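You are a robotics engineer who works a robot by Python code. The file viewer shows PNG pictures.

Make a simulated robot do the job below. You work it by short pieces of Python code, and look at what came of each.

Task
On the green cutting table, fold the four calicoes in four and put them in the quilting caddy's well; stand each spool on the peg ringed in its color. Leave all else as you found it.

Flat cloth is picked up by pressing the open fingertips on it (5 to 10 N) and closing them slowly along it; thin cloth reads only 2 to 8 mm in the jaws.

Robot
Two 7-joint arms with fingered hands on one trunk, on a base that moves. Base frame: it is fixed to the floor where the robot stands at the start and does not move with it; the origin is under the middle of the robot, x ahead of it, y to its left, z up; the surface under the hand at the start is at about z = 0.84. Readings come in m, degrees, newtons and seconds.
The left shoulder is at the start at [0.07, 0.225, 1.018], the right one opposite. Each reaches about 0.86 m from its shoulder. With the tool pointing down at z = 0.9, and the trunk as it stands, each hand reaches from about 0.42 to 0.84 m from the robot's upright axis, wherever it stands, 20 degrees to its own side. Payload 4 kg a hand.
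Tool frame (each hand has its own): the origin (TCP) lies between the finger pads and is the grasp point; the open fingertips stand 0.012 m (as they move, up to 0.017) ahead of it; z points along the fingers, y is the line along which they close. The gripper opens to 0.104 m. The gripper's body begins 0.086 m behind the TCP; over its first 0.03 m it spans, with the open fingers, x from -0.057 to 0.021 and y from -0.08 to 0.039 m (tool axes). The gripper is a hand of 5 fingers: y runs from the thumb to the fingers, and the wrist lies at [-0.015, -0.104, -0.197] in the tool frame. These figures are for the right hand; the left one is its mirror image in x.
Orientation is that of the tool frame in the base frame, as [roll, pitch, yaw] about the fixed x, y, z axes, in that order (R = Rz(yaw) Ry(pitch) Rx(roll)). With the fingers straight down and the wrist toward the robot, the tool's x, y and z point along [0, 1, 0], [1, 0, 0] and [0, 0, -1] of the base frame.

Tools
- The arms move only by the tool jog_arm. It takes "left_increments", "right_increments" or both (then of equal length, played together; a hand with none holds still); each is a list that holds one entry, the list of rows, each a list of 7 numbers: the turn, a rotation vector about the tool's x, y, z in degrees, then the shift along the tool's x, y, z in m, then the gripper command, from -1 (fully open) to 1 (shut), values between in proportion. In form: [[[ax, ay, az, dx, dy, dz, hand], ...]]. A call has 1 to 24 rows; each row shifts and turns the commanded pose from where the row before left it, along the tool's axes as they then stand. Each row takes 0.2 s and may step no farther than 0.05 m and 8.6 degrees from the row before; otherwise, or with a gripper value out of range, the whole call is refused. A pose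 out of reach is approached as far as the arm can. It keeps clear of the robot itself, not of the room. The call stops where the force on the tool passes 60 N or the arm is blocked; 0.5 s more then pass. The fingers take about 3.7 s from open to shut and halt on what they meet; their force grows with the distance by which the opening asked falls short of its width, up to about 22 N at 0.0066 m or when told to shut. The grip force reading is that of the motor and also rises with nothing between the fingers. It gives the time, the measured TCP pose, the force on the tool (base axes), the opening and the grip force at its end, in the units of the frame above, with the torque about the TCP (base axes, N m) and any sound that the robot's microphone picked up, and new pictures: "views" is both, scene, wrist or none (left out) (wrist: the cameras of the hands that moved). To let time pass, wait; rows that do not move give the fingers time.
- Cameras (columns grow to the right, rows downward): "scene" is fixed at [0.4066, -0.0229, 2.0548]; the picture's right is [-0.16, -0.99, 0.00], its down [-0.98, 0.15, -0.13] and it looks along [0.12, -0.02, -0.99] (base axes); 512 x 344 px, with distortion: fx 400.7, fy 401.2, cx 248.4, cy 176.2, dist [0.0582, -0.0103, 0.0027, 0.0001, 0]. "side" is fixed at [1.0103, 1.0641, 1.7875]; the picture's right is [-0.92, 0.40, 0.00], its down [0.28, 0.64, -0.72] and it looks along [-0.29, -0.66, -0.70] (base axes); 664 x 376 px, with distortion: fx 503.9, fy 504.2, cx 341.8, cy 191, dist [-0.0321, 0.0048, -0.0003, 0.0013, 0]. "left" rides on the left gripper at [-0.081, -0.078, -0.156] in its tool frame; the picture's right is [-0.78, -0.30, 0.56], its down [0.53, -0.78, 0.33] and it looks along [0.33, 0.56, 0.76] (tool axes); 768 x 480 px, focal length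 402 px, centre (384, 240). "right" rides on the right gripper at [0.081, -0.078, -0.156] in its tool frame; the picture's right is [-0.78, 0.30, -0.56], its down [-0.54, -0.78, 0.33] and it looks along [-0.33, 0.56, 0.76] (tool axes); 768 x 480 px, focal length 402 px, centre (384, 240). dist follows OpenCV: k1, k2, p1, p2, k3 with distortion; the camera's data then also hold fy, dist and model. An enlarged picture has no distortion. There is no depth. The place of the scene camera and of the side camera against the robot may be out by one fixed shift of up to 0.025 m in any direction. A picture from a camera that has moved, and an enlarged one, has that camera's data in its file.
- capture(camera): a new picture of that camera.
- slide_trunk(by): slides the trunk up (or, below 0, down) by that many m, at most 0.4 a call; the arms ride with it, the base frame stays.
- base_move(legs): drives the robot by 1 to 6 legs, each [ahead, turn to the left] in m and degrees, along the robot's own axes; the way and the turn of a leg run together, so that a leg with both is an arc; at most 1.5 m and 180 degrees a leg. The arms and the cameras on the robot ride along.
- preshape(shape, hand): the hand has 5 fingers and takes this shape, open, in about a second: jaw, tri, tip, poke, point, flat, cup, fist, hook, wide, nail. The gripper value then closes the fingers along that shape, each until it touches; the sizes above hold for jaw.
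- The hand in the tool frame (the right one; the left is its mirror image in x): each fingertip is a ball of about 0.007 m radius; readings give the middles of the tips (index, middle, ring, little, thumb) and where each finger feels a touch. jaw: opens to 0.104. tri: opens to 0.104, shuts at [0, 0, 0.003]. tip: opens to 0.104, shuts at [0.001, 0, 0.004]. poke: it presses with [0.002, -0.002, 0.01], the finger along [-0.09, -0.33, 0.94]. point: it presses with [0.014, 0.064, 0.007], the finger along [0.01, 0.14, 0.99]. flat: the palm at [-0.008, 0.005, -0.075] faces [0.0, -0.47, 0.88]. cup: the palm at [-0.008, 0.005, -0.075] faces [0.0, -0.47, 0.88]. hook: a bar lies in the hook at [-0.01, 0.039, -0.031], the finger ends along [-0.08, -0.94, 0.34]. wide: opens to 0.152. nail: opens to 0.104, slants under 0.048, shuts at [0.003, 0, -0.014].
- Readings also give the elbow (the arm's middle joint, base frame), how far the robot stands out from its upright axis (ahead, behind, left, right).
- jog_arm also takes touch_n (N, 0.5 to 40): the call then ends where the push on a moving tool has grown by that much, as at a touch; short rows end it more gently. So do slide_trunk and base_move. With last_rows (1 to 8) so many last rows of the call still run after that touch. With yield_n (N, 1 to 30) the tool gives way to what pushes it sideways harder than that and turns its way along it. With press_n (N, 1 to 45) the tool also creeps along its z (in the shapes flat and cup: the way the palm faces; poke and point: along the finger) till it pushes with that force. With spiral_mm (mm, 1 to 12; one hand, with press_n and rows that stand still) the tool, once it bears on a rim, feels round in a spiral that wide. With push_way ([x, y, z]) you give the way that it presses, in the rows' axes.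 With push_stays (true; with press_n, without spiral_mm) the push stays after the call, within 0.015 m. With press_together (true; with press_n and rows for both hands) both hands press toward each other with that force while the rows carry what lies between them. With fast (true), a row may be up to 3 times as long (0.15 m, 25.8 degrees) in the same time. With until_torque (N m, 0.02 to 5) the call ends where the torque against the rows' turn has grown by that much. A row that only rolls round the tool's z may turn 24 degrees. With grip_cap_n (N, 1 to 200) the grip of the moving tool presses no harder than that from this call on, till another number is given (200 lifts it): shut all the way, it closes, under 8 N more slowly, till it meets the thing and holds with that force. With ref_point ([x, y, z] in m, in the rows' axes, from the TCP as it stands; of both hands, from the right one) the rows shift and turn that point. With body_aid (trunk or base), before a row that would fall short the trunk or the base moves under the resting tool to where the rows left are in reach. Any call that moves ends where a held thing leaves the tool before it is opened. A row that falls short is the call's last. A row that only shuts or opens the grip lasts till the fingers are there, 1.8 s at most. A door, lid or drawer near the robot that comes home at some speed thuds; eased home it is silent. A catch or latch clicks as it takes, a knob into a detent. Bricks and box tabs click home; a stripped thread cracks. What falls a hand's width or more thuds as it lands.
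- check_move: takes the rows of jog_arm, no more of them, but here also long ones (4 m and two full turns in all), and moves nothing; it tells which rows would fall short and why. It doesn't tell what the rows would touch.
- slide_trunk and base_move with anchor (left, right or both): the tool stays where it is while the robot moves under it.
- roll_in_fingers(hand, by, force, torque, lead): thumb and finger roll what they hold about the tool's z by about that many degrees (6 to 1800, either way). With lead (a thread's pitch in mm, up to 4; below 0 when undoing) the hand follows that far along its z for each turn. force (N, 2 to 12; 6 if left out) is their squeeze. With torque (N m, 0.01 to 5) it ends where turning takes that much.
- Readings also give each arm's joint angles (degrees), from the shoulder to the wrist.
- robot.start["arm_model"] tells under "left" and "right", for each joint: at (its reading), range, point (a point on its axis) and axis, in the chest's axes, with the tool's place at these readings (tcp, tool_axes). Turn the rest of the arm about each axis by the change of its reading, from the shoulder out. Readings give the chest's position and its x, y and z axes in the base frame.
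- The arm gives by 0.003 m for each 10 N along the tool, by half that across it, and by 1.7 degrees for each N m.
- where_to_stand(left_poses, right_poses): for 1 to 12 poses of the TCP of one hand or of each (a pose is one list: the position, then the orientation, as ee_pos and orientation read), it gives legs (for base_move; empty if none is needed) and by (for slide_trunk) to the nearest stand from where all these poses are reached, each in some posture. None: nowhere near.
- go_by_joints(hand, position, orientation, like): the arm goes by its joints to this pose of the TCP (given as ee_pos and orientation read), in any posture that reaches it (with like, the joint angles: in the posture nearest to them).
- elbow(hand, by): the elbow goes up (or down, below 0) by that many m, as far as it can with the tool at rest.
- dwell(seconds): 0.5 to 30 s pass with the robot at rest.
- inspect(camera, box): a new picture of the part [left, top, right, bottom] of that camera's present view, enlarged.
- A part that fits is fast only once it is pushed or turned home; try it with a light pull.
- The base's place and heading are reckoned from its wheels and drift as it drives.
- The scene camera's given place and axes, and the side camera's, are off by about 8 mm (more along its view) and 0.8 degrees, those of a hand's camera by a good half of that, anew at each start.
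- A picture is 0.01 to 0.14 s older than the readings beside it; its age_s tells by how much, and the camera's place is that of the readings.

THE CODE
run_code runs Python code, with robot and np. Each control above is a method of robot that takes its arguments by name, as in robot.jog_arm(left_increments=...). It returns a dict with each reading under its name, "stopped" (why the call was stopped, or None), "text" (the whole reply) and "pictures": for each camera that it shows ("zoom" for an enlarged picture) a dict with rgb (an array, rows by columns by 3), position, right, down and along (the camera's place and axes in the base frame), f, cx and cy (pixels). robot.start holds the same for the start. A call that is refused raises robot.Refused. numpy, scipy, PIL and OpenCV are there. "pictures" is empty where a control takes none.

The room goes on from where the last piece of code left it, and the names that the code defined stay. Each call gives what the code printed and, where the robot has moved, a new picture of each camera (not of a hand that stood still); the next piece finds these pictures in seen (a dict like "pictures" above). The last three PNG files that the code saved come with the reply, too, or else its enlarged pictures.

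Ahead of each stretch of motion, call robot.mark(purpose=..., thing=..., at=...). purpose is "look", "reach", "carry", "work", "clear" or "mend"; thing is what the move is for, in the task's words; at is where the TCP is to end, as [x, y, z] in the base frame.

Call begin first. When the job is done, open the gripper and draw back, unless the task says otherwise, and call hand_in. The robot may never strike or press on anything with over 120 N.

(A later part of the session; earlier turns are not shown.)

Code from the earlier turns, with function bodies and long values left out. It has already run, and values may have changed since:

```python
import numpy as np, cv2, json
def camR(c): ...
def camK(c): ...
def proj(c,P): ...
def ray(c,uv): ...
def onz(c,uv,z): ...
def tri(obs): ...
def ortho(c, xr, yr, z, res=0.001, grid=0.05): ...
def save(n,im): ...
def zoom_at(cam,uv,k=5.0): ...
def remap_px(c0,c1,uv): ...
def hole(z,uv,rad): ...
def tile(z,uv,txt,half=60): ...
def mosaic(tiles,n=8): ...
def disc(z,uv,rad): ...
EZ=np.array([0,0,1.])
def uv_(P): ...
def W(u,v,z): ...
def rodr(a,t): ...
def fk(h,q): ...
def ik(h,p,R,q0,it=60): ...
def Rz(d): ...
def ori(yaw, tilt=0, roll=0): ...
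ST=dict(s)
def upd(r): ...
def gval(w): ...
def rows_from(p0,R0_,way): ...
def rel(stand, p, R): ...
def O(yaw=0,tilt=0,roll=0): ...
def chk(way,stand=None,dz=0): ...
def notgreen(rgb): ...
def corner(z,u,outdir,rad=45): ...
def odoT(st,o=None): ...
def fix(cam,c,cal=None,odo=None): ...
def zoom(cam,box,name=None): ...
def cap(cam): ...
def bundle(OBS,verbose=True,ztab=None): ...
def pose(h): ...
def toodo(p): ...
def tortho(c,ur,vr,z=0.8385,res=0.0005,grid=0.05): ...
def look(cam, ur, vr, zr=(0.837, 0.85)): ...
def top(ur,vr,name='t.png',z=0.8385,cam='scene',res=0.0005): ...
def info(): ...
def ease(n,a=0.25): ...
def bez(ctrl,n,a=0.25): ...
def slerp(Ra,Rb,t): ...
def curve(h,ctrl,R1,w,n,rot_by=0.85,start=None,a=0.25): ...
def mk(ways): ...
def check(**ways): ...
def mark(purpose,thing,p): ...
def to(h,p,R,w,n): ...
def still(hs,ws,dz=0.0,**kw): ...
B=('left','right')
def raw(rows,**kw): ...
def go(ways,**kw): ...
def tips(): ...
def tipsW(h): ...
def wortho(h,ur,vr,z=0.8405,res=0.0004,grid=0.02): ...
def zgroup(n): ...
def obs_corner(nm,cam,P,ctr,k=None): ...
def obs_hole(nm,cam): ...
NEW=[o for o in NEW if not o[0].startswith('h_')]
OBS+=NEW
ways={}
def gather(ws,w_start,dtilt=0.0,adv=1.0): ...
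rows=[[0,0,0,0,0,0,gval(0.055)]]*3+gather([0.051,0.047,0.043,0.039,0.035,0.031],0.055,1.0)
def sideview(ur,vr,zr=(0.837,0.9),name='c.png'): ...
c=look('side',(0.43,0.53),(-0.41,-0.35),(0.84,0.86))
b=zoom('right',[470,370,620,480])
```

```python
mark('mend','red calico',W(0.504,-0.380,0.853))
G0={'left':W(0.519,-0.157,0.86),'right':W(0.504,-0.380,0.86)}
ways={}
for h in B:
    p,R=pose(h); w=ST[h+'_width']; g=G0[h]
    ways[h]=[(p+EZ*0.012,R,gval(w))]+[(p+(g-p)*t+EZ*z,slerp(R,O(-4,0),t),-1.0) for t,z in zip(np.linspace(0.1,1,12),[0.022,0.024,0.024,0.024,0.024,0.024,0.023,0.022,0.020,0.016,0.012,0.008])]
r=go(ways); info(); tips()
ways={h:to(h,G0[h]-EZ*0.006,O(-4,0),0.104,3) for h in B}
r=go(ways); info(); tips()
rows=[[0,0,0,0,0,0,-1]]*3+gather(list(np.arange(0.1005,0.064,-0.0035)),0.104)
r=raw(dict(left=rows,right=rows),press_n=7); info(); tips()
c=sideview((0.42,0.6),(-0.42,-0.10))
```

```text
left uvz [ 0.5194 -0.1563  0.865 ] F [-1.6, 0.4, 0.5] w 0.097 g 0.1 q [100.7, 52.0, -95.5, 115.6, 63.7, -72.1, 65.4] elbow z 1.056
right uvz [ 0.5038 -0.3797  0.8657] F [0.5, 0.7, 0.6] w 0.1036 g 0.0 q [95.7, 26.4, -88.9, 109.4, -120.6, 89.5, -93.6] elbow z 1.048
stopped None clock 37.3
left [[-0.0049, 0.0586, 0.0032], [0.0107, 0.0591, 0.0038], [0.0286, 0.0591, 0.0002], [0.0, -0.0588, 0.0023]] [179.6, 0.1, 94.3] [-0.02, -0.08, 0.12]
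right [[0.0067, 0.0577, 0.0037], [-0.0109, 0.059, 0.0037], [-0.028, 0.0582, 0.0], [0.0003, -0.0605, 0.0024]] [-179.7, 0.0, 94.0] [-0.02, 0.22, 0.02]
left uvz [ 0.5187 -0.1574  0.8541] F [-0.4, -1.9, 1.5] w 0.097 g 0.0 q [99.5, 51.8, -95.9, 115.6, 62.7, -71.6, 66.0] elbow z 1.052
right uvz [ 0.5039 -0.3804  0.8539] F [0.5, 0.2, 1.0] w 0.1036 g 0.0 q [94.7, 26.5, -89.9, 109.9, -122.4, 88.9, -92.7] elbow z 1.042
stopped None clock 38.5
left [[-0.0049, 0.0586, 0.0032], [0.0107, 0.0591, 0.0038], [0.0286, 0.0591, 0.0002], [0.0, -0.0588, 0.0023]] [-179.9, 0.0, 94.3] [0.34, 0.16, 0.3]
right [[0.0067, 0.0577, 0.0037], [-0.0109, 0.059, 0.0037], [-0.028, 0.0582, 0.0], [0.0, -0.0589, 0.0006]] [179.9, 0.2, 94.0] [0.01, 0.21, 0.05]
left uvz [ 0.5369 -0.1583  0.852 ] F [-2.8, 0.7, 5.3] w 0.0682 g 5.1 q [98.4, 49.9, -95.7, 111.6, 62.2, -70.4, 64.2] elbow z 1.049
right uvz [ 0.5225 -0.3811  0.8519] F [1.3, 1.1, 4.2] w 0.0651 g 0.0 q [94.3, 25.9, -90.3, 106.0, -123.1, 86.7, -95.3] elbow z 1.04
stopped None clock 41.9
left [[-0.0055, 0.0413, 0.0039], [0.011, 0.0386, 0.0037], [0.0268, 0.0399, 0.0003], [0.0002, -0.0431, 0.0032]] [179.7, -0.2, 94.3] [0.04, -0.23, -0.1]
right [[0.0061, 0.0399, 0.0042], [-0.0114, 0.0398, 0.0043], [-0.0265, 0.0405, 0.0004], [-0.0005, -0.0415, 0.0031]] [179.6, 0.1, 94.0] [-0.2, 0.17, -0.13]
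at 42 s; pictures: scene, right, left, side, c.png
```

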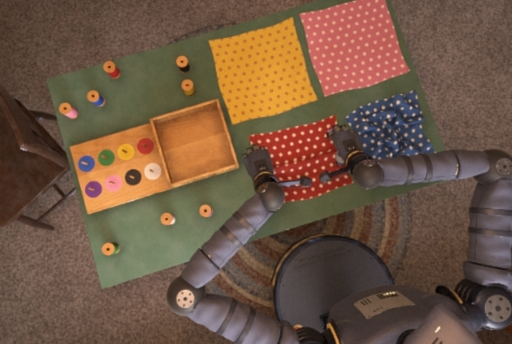

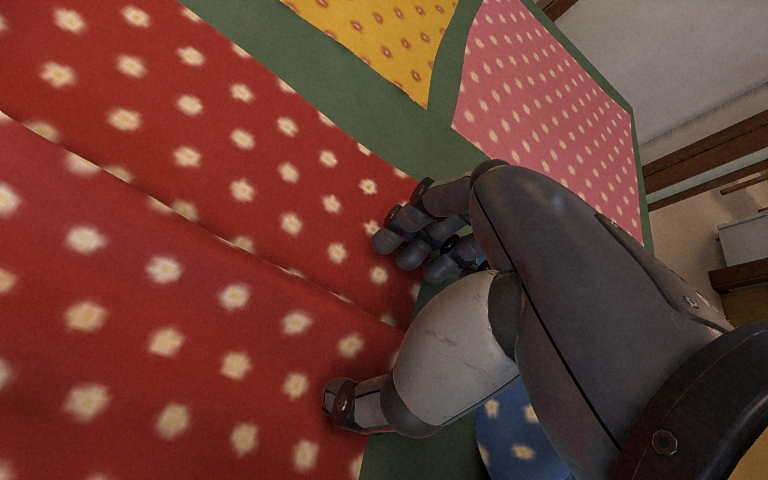

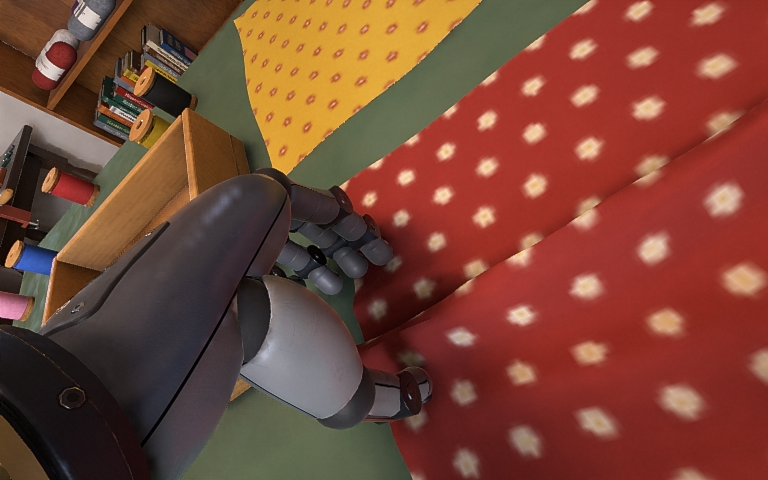

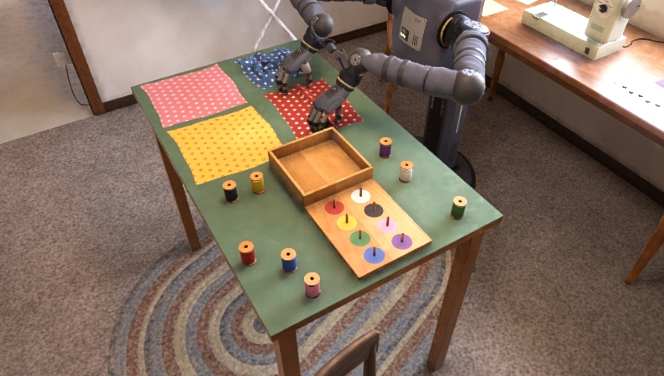

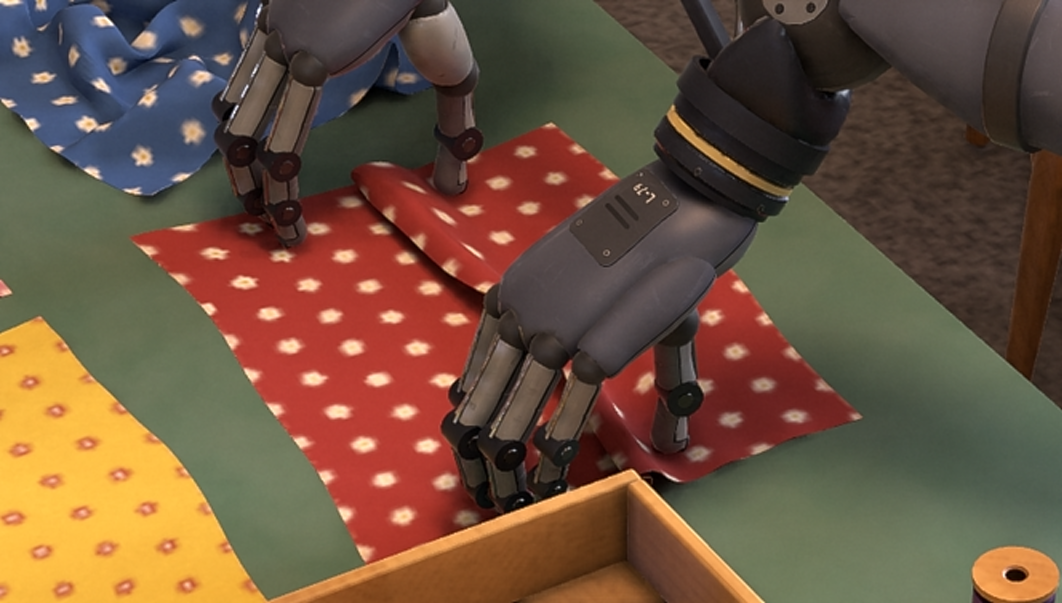

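```python
ws=list(np.arange(0.061,0.008,-0.004))+[0.004,0,0]
rows=[[0,0,0,0,0,0,gval(0.065)]]+gather(ws,0.065)
r=raw(dict(left=rows,right=rows),press_n=7); info(); tips()
c=sideview((0.45,0.63),(-0.42,-0.10))
```

```text
left uvz [ 0.5696 -0.1614  0.8511] F [-2.9, -1.4, 7.9] w 0.0081 g 23.0 q [97.2, 46.4, -95.0, 103.9, 63.1, -68.3, 60.3] elbow z 1.046
right uvz [ 0.5543 -0.3838  0.8516] F [-0.6, -0.2, 7.1] w 0.0132 g 21.8 q [93.9, 24.7, -90.4, 99.2, -123.0, 83.4, -99.9] elbow z 1.038
stopped None clock 47.3
left [[-0.006, 0.0109, 0.0029], [0.0117, 0.0101, 0.0027], [0.0268, 0.0078, 0.0015], [-0.0011, 0.0028, -0.0008]] [179.6, -0.1, 94.3] [0.12, -0.37, -0.06]
right [[0.0062, 0.0137, 0.0029], [-0.0108, 0.0136, 0.0034], [-0.0269, 0.0108, 0.0], [0.0019, 0.0016, -0.002]] [179.5, 0.1, 94.0] [-0.04, 0.15, -0.05]
at 47 s; pictures: scene, right, left, side, c.png
```

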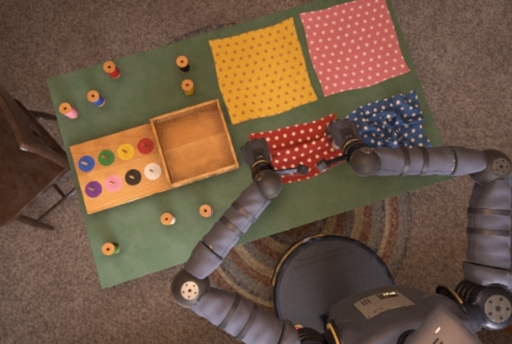

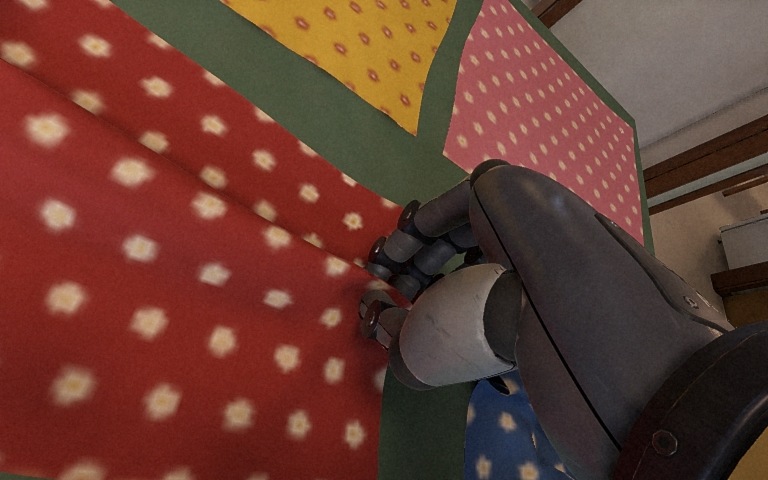

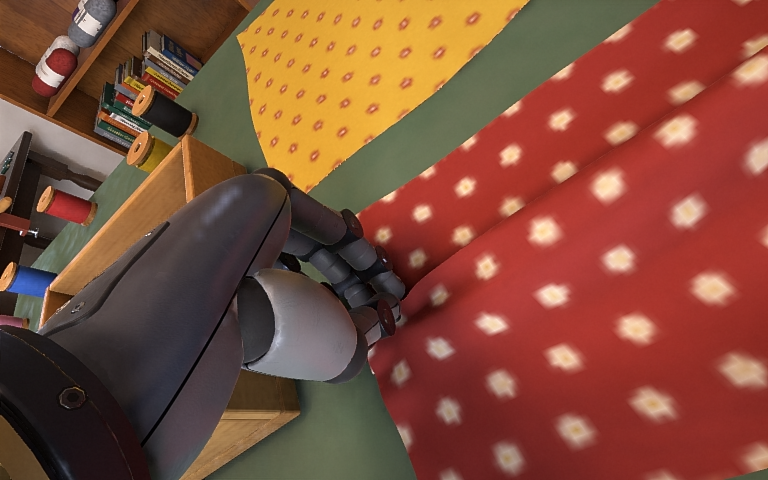

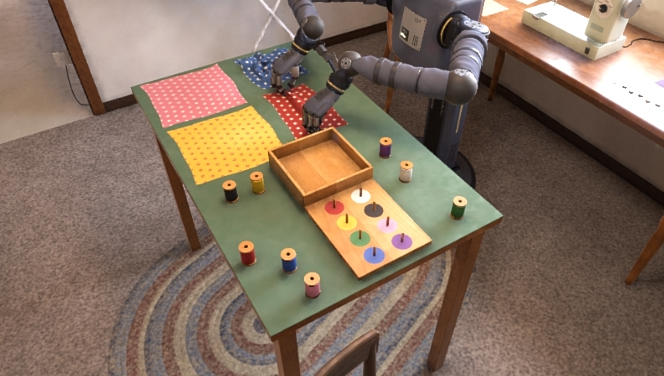

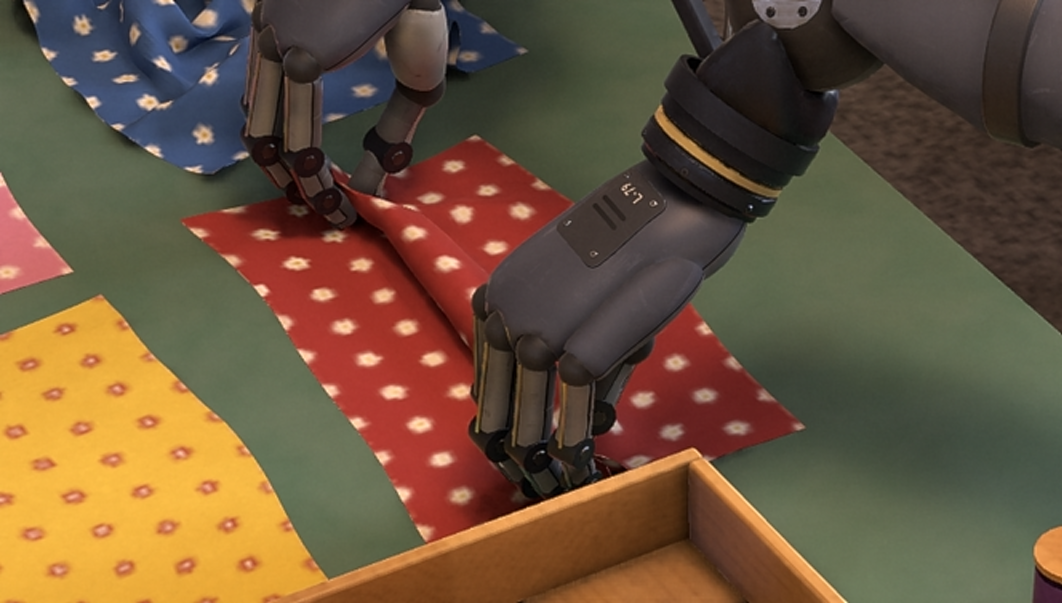

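```python
ways={}
for h in B:
    p,R=pose(h); ways[h]=[(p+EZ*z,R,1.0) for z in (0.006,0.014,0.024,0.034,0.042)]
mark('work','red calico',pose('right')[0]+EZ*0.14)
r=go(ways); info(); tips()
c=sideview((0.45,0.66),(-0.42,-0.10),(0.84,0.93))
c=top((0.38,0.72),(-0.46,-0.08),z=0.8405)
```

```text
STOPPED stopped in row 5 (left hand): the held thing left the tool; the commanded pose is now the measured one
  > stopped in row 5 (left hand): the held thing left the tool; the commanded pose is now the measured one
left uvz [ 0.5708 -0.1606  0.8819] F [0.5, -0.1, -4.4] w 0.0 g 6.6 q [99.8, 46.0, -92.7, 103.0, 66.9, -71.6, 58.0] elbow z 1.058
right uvz [ 0.5558 -0.3835  0.884 ] F [0.3, 1.8, -0.4] w 0.0099 g 22.3 q [97.0, 24.4, -88.4, 98.2, -119.4, 85.6, -102.0] elbow z 1.055
stopped stopped in row 5 (left hand): the held thing left the tool; the commanded pose is now the measured one clock 48.6
left [[-0.0056, 0.0089, 0.005], [0.0115, 0.006, 0.0046], [0.0263, 0.0022, 0.0009], [0.0001, -0.003, 0.003]] [-179.9, -0.2, 94.3] [0.02, -0.25, -0.18]
right [[0.0064, 0.0145, 0.0042], [-0.0122, 0.0131, 0.0032], [-0.0278, 0.0093, -0.0001], [0.0019, 0.0016, -0.002]] [179.8, 0.1, 94.0] [-0.07, 0.03, -0.3]
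at 49 s; pictures: scene, right, left, side, c.png, t.png
```

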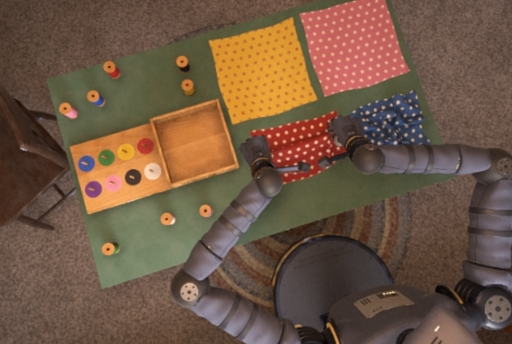

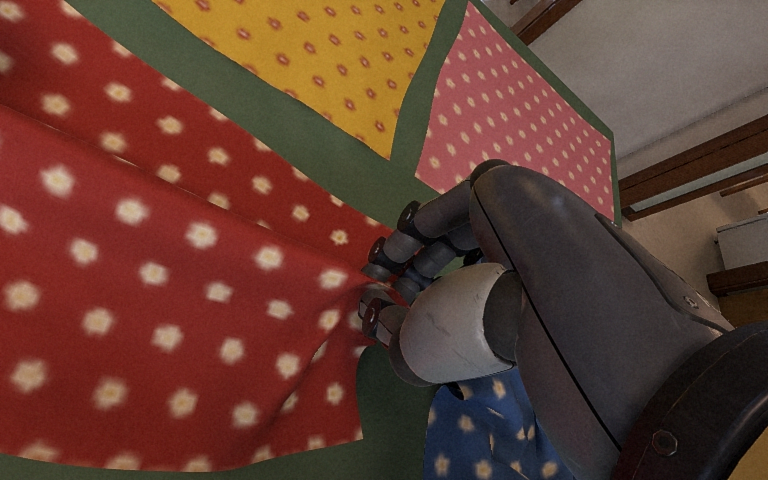

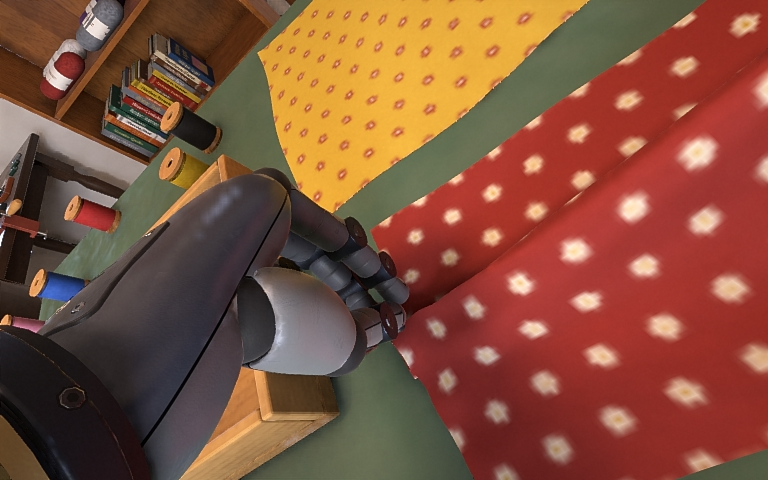

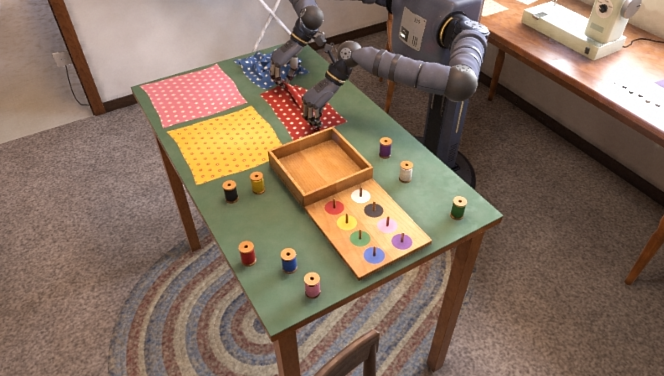

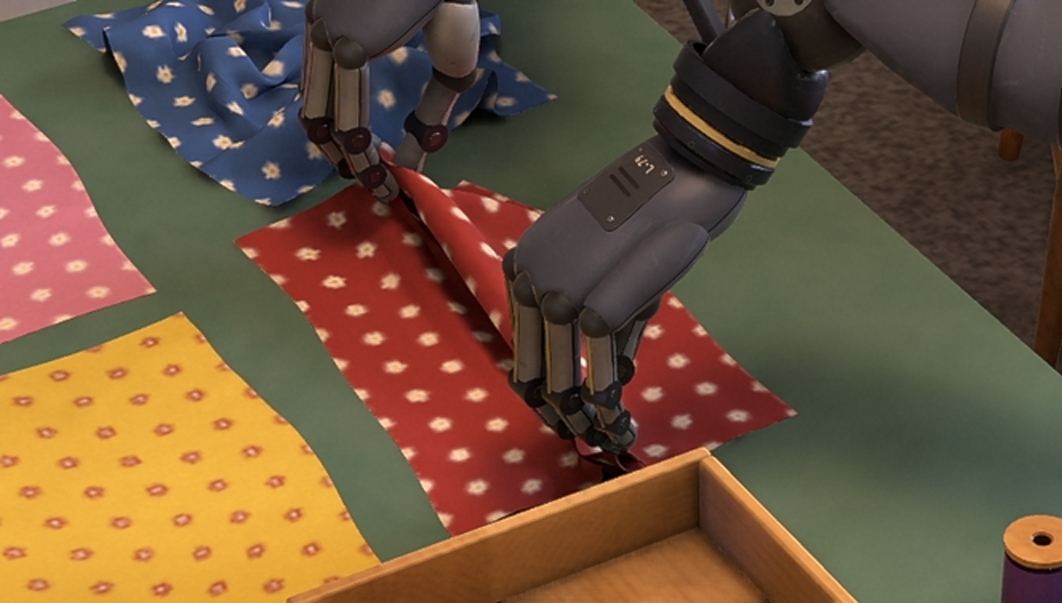

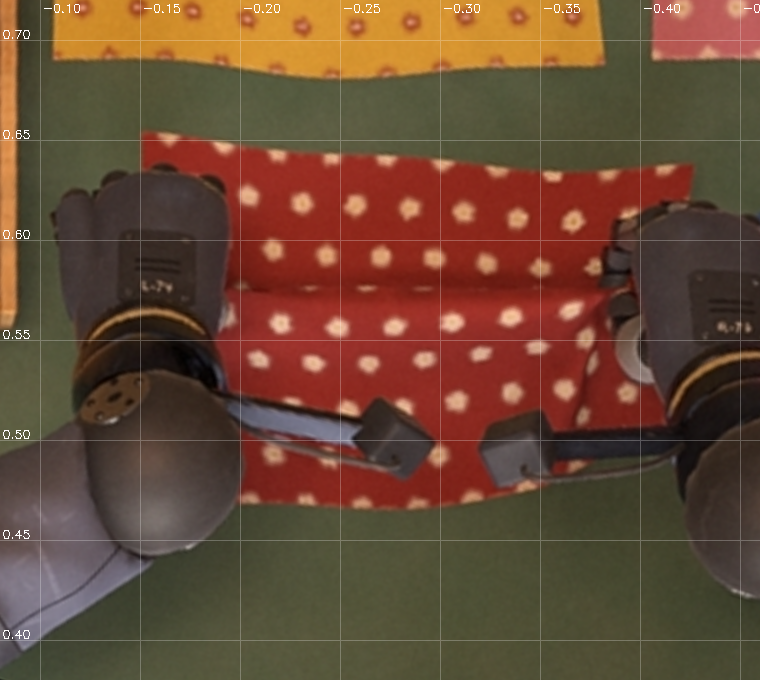

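```python
c1=look('side',(0.50,0.62),(-0.18,-0.12),(0.84,0.87)); save('a.png',cv2.resize(c1['rgb'],None,fx=1.5,fy=1.5,interpolation=cv2.INTER_CUBIC))
c2=fix('left',zoom('left',[330,210,630,430])); save('b.png',c2['rgb'])
c3=fix('right',zoom('right',[250,200,500,460])); save('c.png',c3['rgb'])
```

```text
at 49 s; pictures: a.png, b.png, c.png
```

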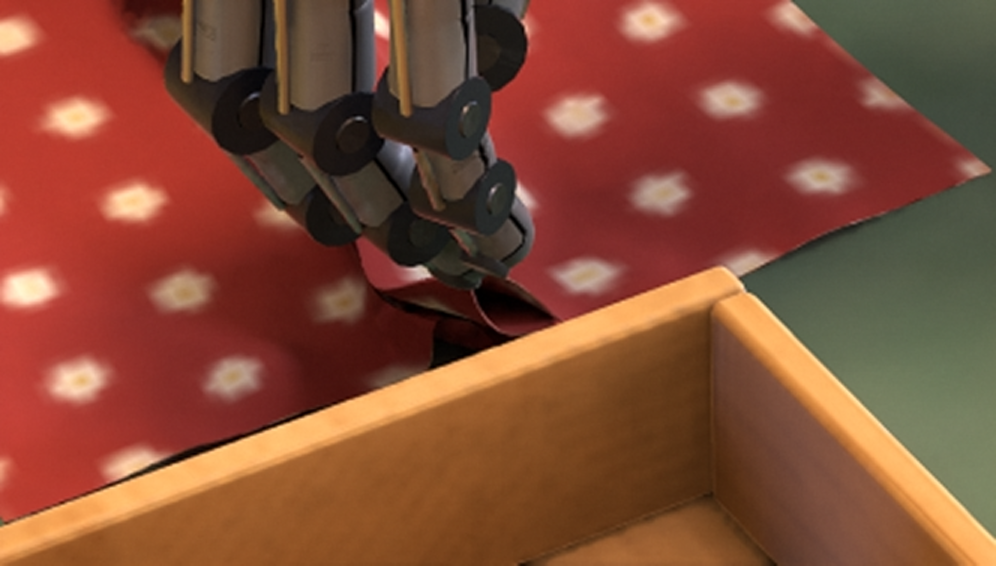

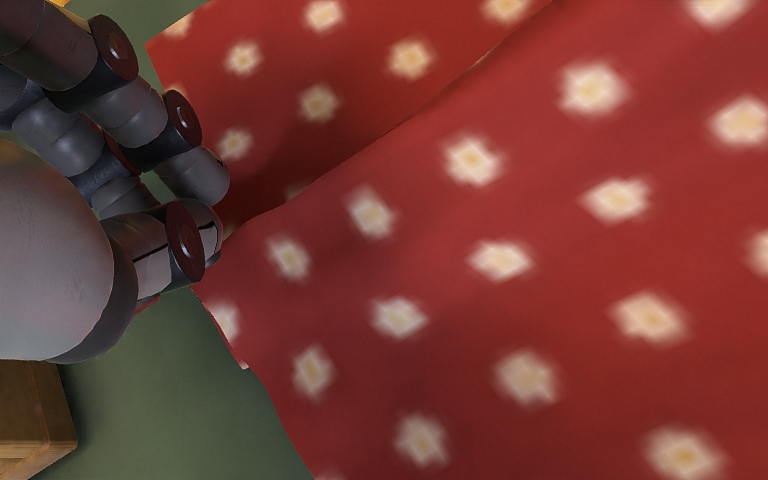

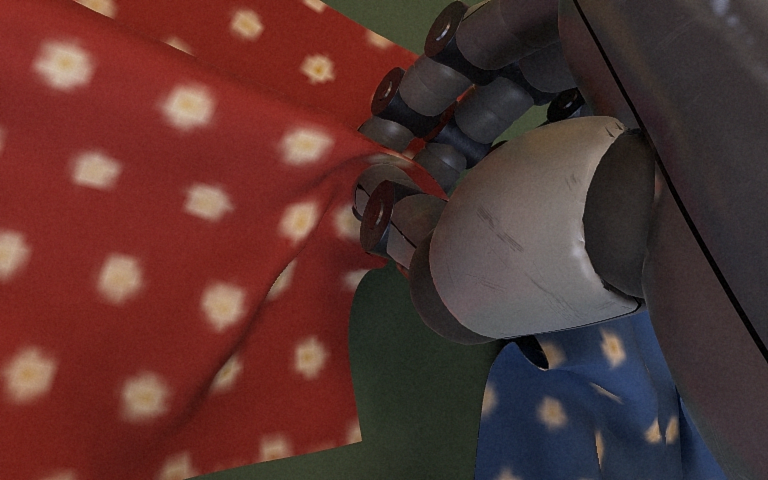

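```python
mark('mend','red calico',W(0.53,-0.385,0.89))
p,R=pose('right'); pl,Rl=pose('left')
wr=[(p-EZ*z,R,1.0) for z in (0.008,0.018,0.025)]+[(p-EZ*0.025,R,gval(0.05))]*5+[(p+W(du,0,dz),R,gval(0.05)) for du,dz in((0,-0.017),(0,-0.005),(-0.004,0.005),(-0.012,0.01),(-0.022,0.01))]
wl=[(pl+(W(0.54,-0.165,0.894)-pl)*t+EZ*0.006*np.sin(np.pi*t),Rl,gval(0.05) if i>1 else 1.0) for i,t in enumerate(ease(13))]
r=go(dict(left=wl,right=wr)); info(); tips()
c=sideview((0.45,0.66),(-0.42,-0.10),(0.84,0.93))
c=top((0.38,0.72),(-0.46,-0.08),z=0.8405)
```

```text
left uvz [ 0.5402 -0.165   0.8941] F [1.3, -0.6, -0.7] w 0.0495 g 0.1 q [101.2, 48.2, -91.4, 109.5, 67.4, -75.1, 61.3] elbow z 1.062
right uvz [ 0.5335 -0.3839  0.8936] F [0.3, 1.0, 0.9] w 0.0495 g 0.0 q [98.2, 25.6, -87.7, 103.0, -118.3, 88.2, -99.3] elbow z 1.062
stopped None clock 51.6
left [[-0.0059, 0.0318, 0.0042], [0.0104, 0.0321, 0.0042], [0.0282, 0.033, 0.0007], [0.0006, -0.0331, 0.0025]] [-179.9, -0.2, 94.3] [0.13, 0.07, -0.09]
right [[0.0064, 0.0318, 0.0046], [-0.0107, 0.0325, 0.0039], [-0.0262, 0.0333, 0.001], [0.001, -0.0333, 0.0037]] [179.8, 0.1, 94.0] [-0.15, 0.18, -0.19]
at 52 s; pictures: scene, right, left, side, c.png, t.png
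```

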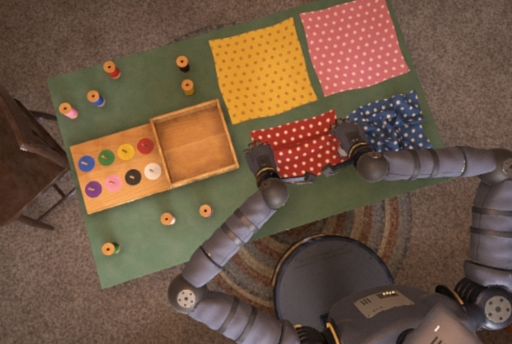

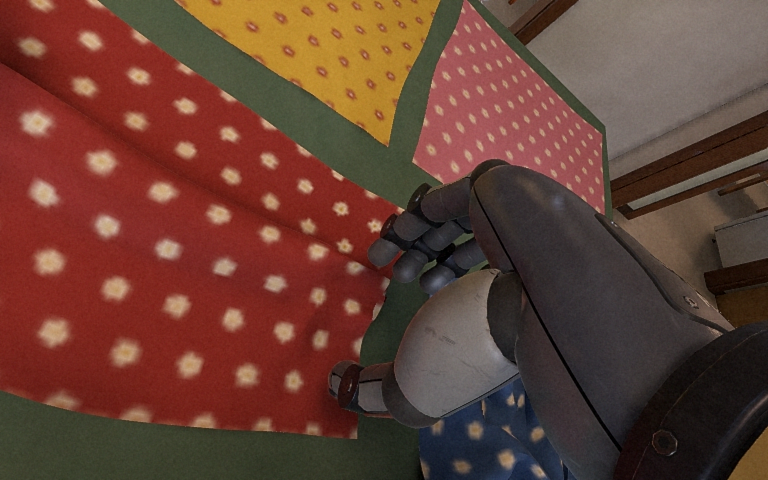

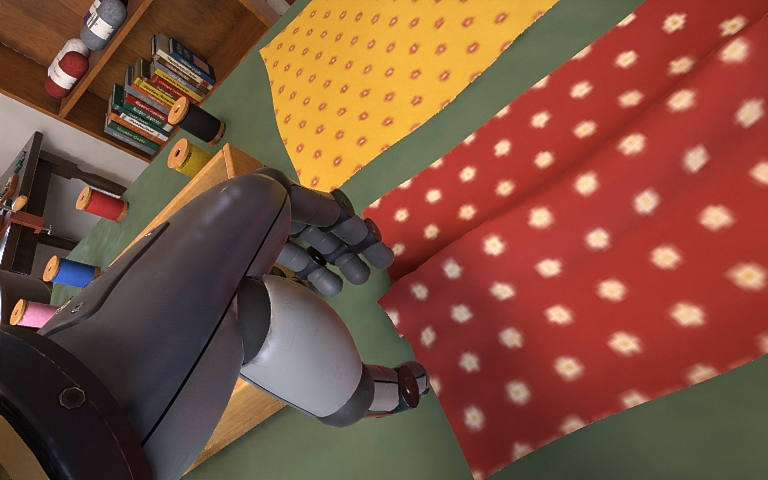

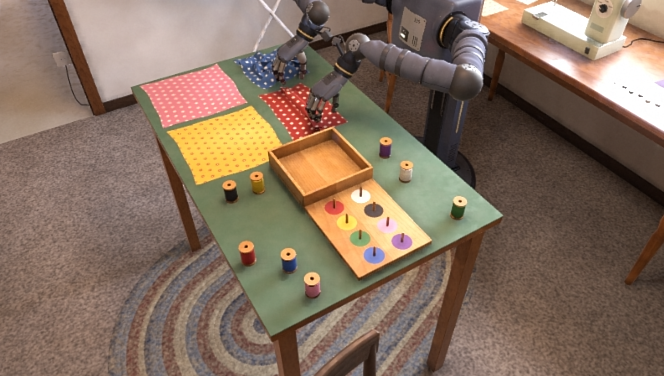

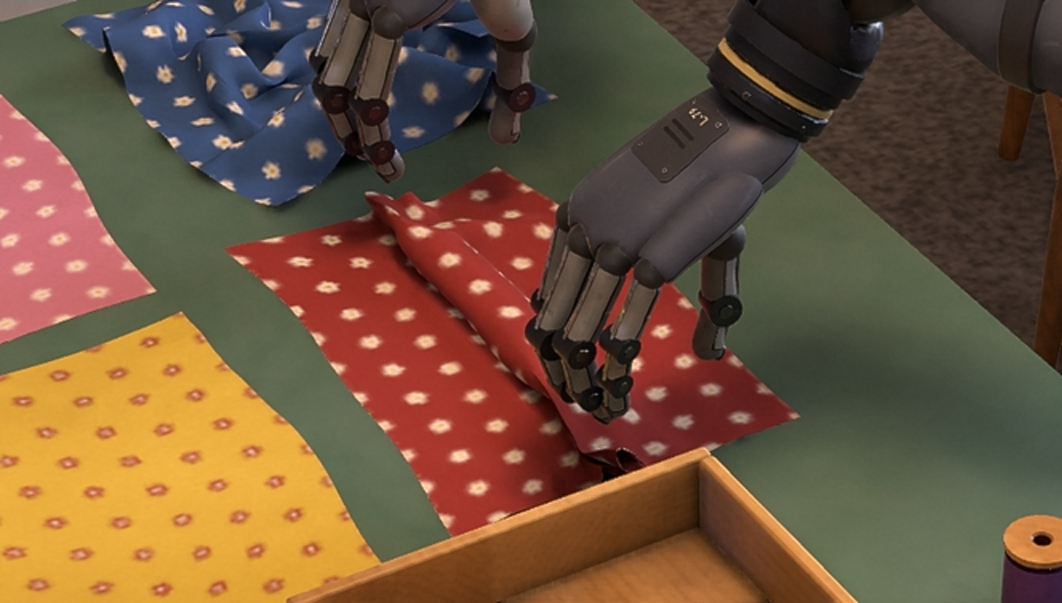

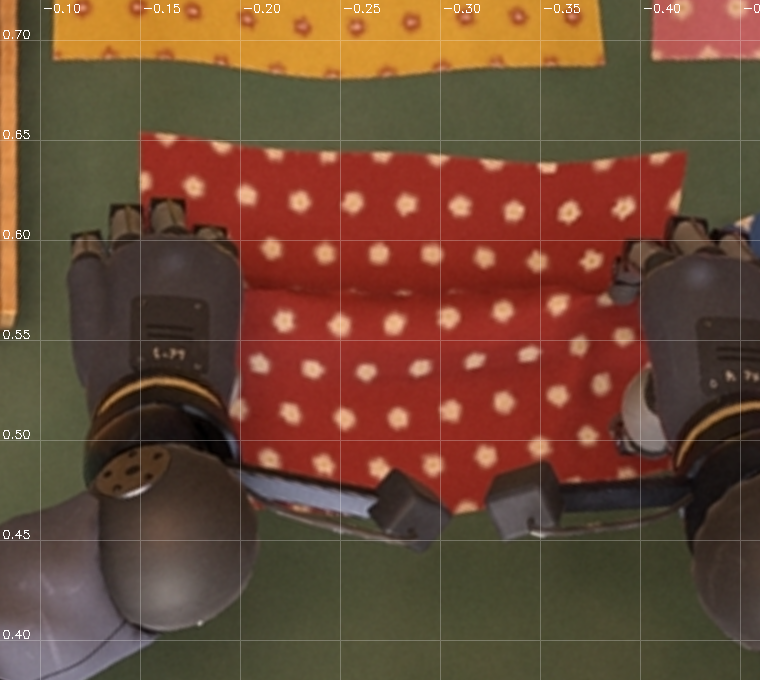

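```python
mark('mend','red calico',W(0.425,-0.382,0.852))
G0={'left':W(0.500,-0.160,0.854),'right':W(0.498,-0.384,0.854)}
ways={h:curve(h,[G0[h]+EZ*0.035,G0[h]],O(-2,0),0.016,7) for h in B}
r=go(ways); info()
def slide_rows(h,d,n,w,pre=2):
    p,R=pose(h); e=np.diff(np.r_[0,ease(n)]); dt=R.T@np.array(d); dt[2]=0
    return [[0,0,0,0,0,0,gval(w)]]*pre+[[0,0,0,*(dt*k),gval(w)] for k in e]
r=raw({h:slide_rows(h,W(-0.072,0,0),9,0.016) for h in B},press_n=5); info()
c=sideview((0.40,0.66),(-0.42,-0.10),(0.84,0.90))
c=top((0.36,0.72),(-0.46,-0.08),z=0.8405)
```

```text
left uvz [ 0.4995 -0.1599  0.854 ] F [-0.1, -1.5, 0.5] w 0.015 g 0.0 q [98.3, 52.6, -94.2, 120.0, 60.8, -75.3, 70.4] elbow z 1.048
right uvz [ 0.4986 -0.3833  0.8541] F [0.7, 0.5, 1.4] w 0.015 g 0.1 q [94.8, 28.0, -90.0, 111.6, -122.0, 87.4, -94.2] elbow z 1.043
stopped None clock 53.4
  > left_touch: [[-0.0097, 0.0181, 0.0127], -, -, -, -]
left uvz [ 0.4285 -0.1602  0.8523] F [0.8, 0.7, 5.5] w 0.0169 g 0.1 q [97.7, 57.9, -92.8, 135.0, 58.6, -81.0, 78.6] elbow z 1.043
right uvz [ 0.4257 -0.3833  0.8521] F [3.4, 0.0, 6.3] w 0.0165 g 0.1 q [95.1, 28.9, -89.7, 125.6, -121.5, 94.6, -83.2] elbow z 1.045
stopped None clock 56.1
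at 56 s; pictures: scene, right, left, side, c.png, t.png
```

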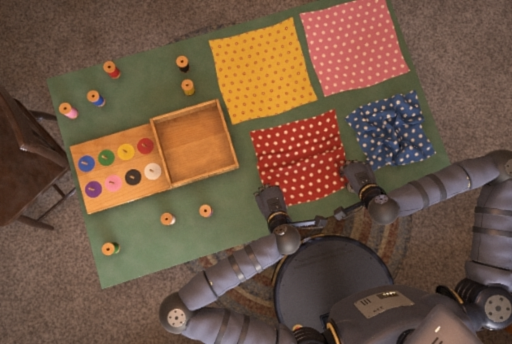

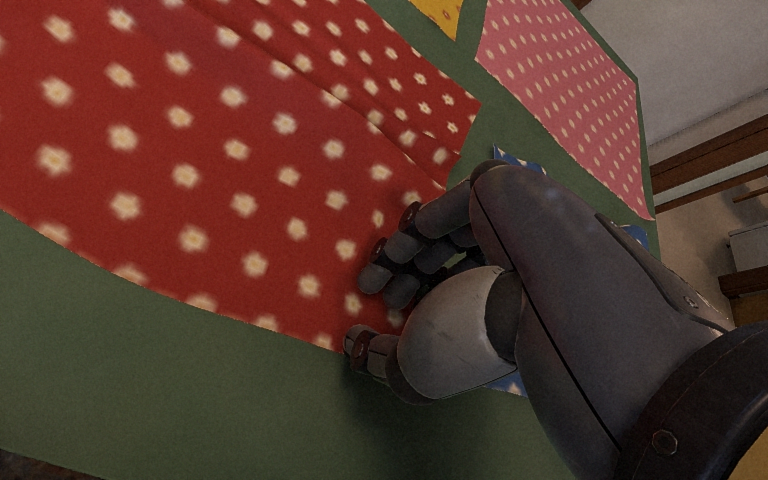

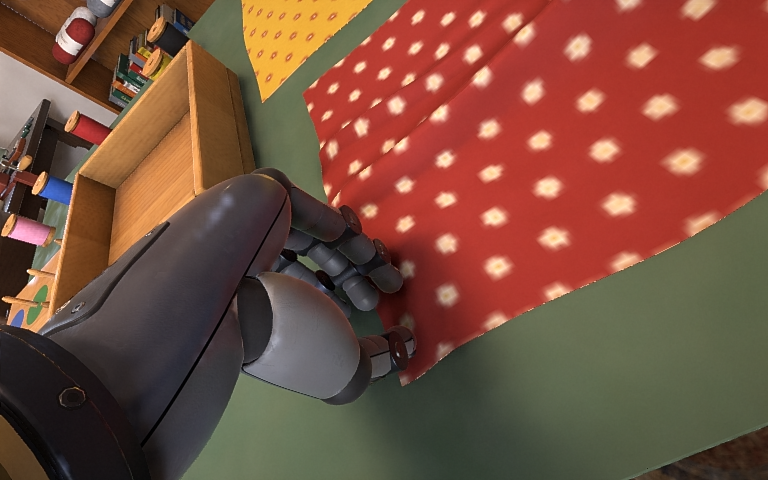

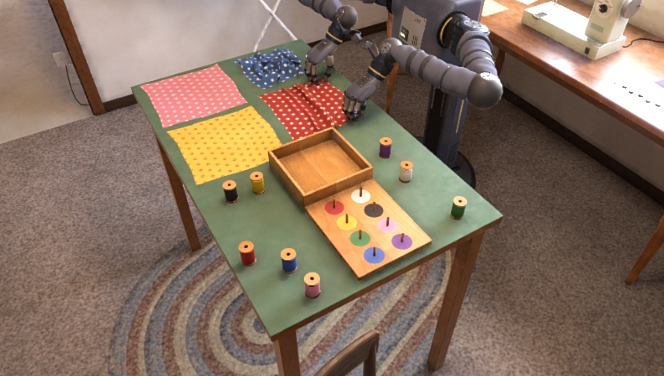

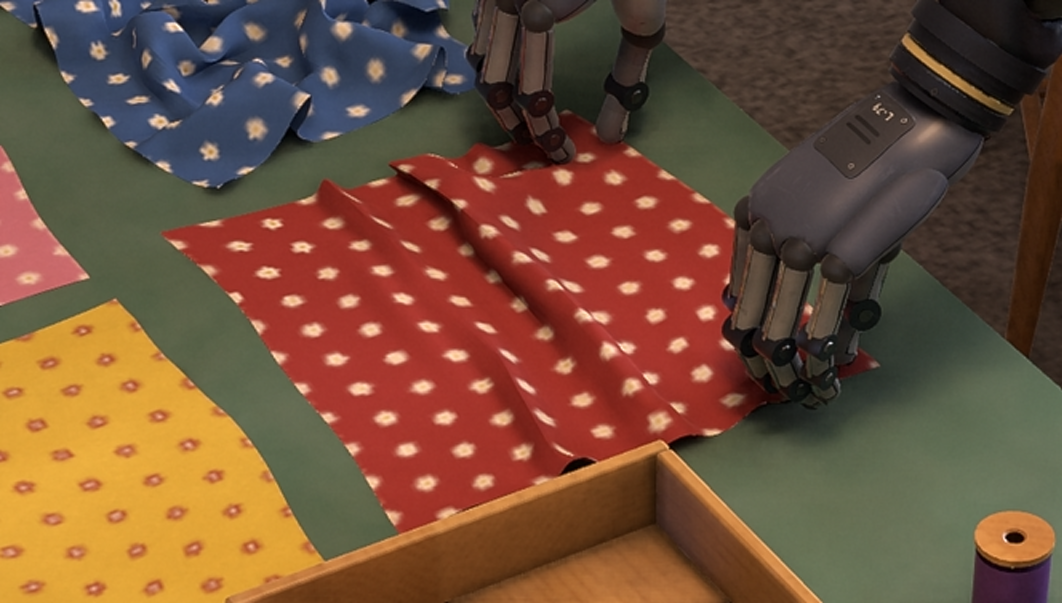

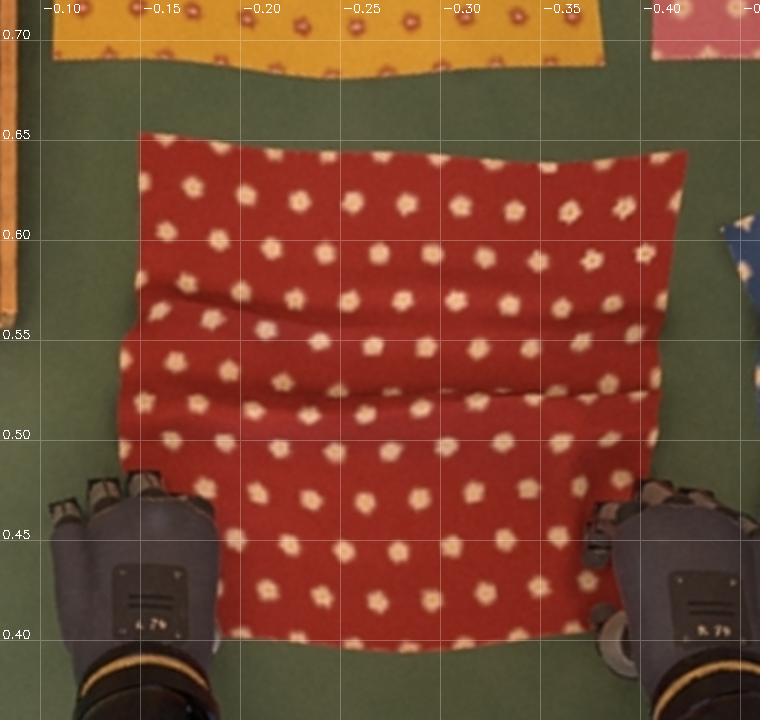

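```python
def hop(h,g,R1,w1,n,up=0.03,wait=2):
    p,R=pose(h); w=ST[h+'_width']
    return curve(h,[p+EZ*up*1.4,g+EZ*up*1.4,g],R1,[w]*wait+[w1]*(n-wait),n)
mark('reach','red calico',W(0.5255,-0.383,0.852))
G0={'left':W(0.530,-0.168,0.856),'right':W(0.5255,-0.383,0.856)}; RR={'left':O(-5),'right':O(3)}
ways={h:hop(h,G0[h]+EZ*0.012,RR[h],0.047,9,0.025) for h in B}
r=go(ways); info()
r=go({h:to(h,G0[h]-EZ*0.002,RR[h],0.047,2) for h in B}); info()
ws=list(np.arange(0.043,0.008,-0.004))+[0.004,0,0]
rows=[[0,0,0,0,0,0,gval(0.047)]]*3+gather(ws,0.047,adv=0.4)
r=raw(dict(left=rows,right=rows),press_n=6); info(); tips()
c=sideview((0.45,0.62),(-0.42,-0.10),(0.84,0.90))
```

```text
left uvz [ 0.5293 -0.1674  0.862 ] F [0.2, -1.1, -0.5] w 0.0451 g 0.1 q [97.1, 49.3, -91.7, 112.2, 64.1, -73.4, 62.6] elbow z 1.046
right uvz [ 0.5261 -0.3829  0.866 ] F [1.3, 1.9, 1.1] w 0.0458 g 0.0 q [95.2, 28.0, -88.7, 105.8, -120.3, 83.0, -104.0] elbow z 1.045
stopped None clock 58.4
left uvz [ 0.5296 -0.1683  0.8542] F [-0.1, -0.9, 1.5] w 0.0451 g 0.1 q [96.1, 49.6, -92.0, 113.0, 62.1, -72.4, 63.8] elbow z 1.041
right uvz [ 0.5255 -0.3833  0.854 ] F [1.7, 0.7, 2.3] w 0.0458 g 0.0 q [93.9, 28.4, -89.4, 106.5, -121.9, 81.9, -103.0] elbow z 1.039
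stopped None clock 59.2
left uvz [ 0.5385 -0.1695  0.8513] F [-3.7, -0.8, 6.1] w 0.007 g 22.1 q [95.1, 48.8, -91.9, 111.2, 61.0, -71.5, 63.6] elbow z 1.038
right uvz [ 0.5335 -0.3827  0.8514] F [1.7, 0.7, 5.9] w 0.0057 g 21.9 q [93.5, 27.9, -89.7, 104.6, -122.4, 80.8, -103.9] elbow z 1.036
stopped None clock 65.7
left [[-0.0059, 0.0099, 0.0026], [0.0099, 0.0078, 0.002], [0.0269, 0.0059, -0.0001], [0.0003, -0.0024, 0.0002]] [179.4, 0.3, 93.4] [0.25, -0.43, 0.05]
right [[0.0069, 0.008, 0.0031], [-0.0109, 0.0094, 0.0025], [-0.0272, 0.005, -0.0003], [0.0018, -0.0049, 0.0007]] [179.7, -0.3, 101.0] [-0.26, 0.41, -0.16]
at 66 s; pictures: scene, right, left, side, c.png
```

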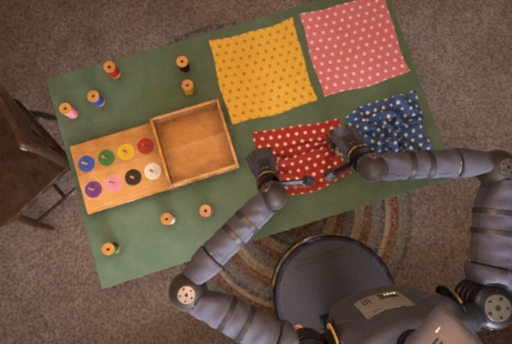

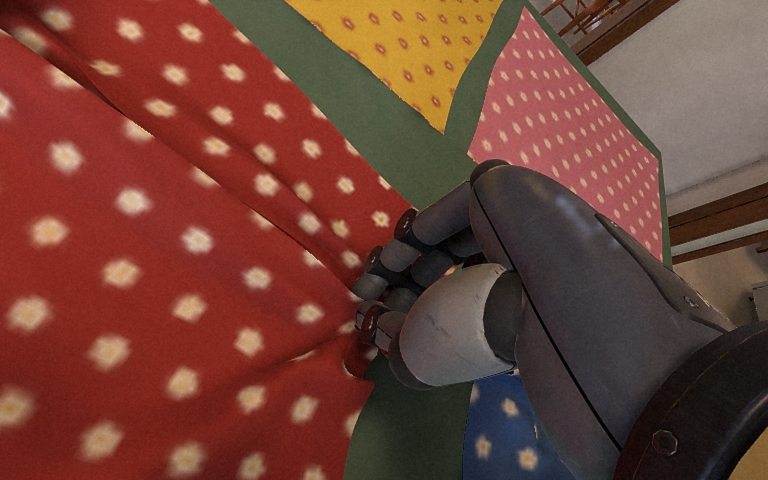

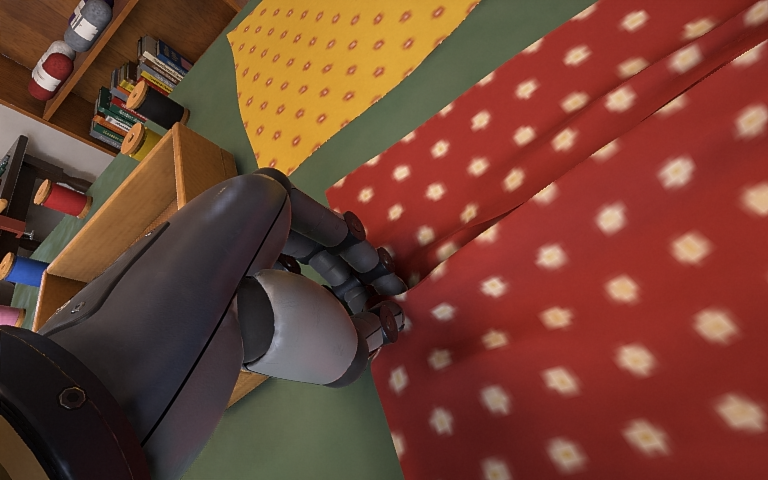

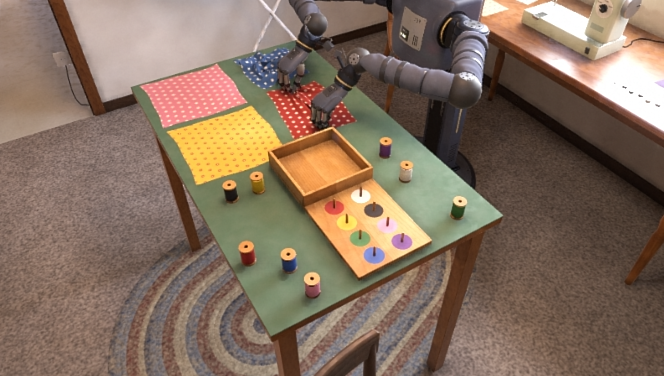

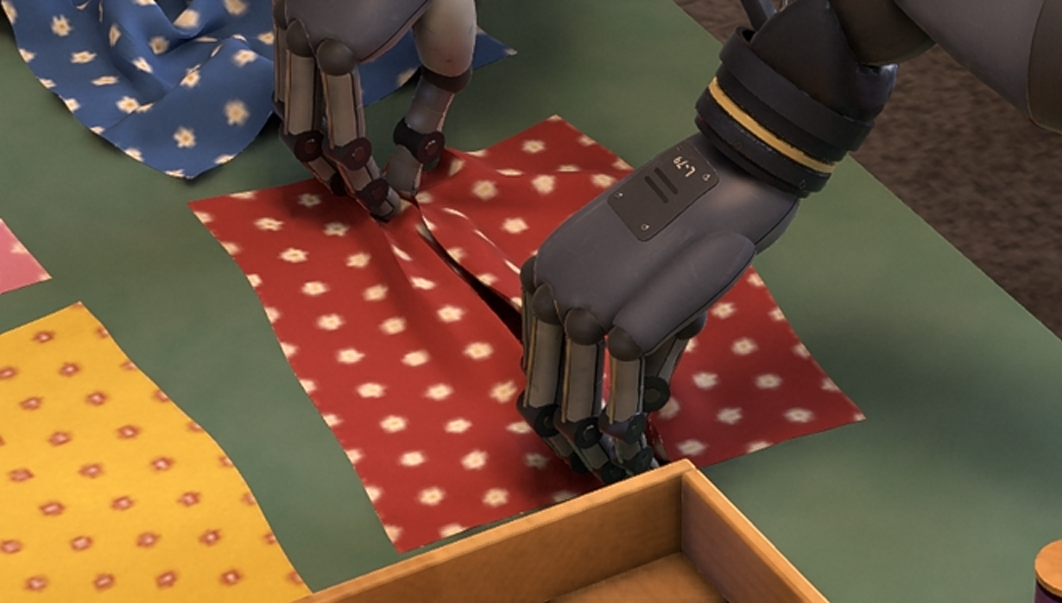

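```python
ways={}
for h in B:
    p,R=pose(h); ways[h]=[(p+EZ*z,R,1.0) for z in (0.003,0.007,0.012,0.019,0.027,0.035,0.041)]
mark('work','red calico',pose('right')[0]+EZ*0.14)
r=go(ways); info(); tips()
c=sideview((0.45,0.66),(-0.42,-0.10),(0.84,0.93))
```

```text
left uvz [ 0.5394 -0.1693  0.8873] F [-1.0, -3.7, -2.5] w 0.0026 g 21.8 q [98.3, 48.2, -89.1, 110.1, 65.7, -75.2, 60.9] elbow z 1.052
right uvz [ 0.5346 -0.3827  0.8894] F [1.4, 0.8, -1.6] w 0.0024 g 22.2 q [97.1, 27.6, -87.1, 103.6, -117.8, 83.4, -106.3] elbow z 1.056
stopped None clock 68.3
left [[-0.006, 0.011, 0.0039], [0.0108, 0.006, 0.0032], [0.0272, 0.0038, 0.0005], [-0.0006, -0.0005, -0.0007]] [179.8, 0.1, 93.4] [0.66, -0.3, 0.34]
right [[0.0058, 0.0085, 0.0042], [-0.0112, 0.0062, 0.0015], [-0.0276, 0.003, 0.0003], [-0.0001, -0.004, 0.0013]] [180.0, -0.1, 101.1] [0.0, 0.16, -0.18]
at 68 s; pictures: scene, right, left, side, c.png
```

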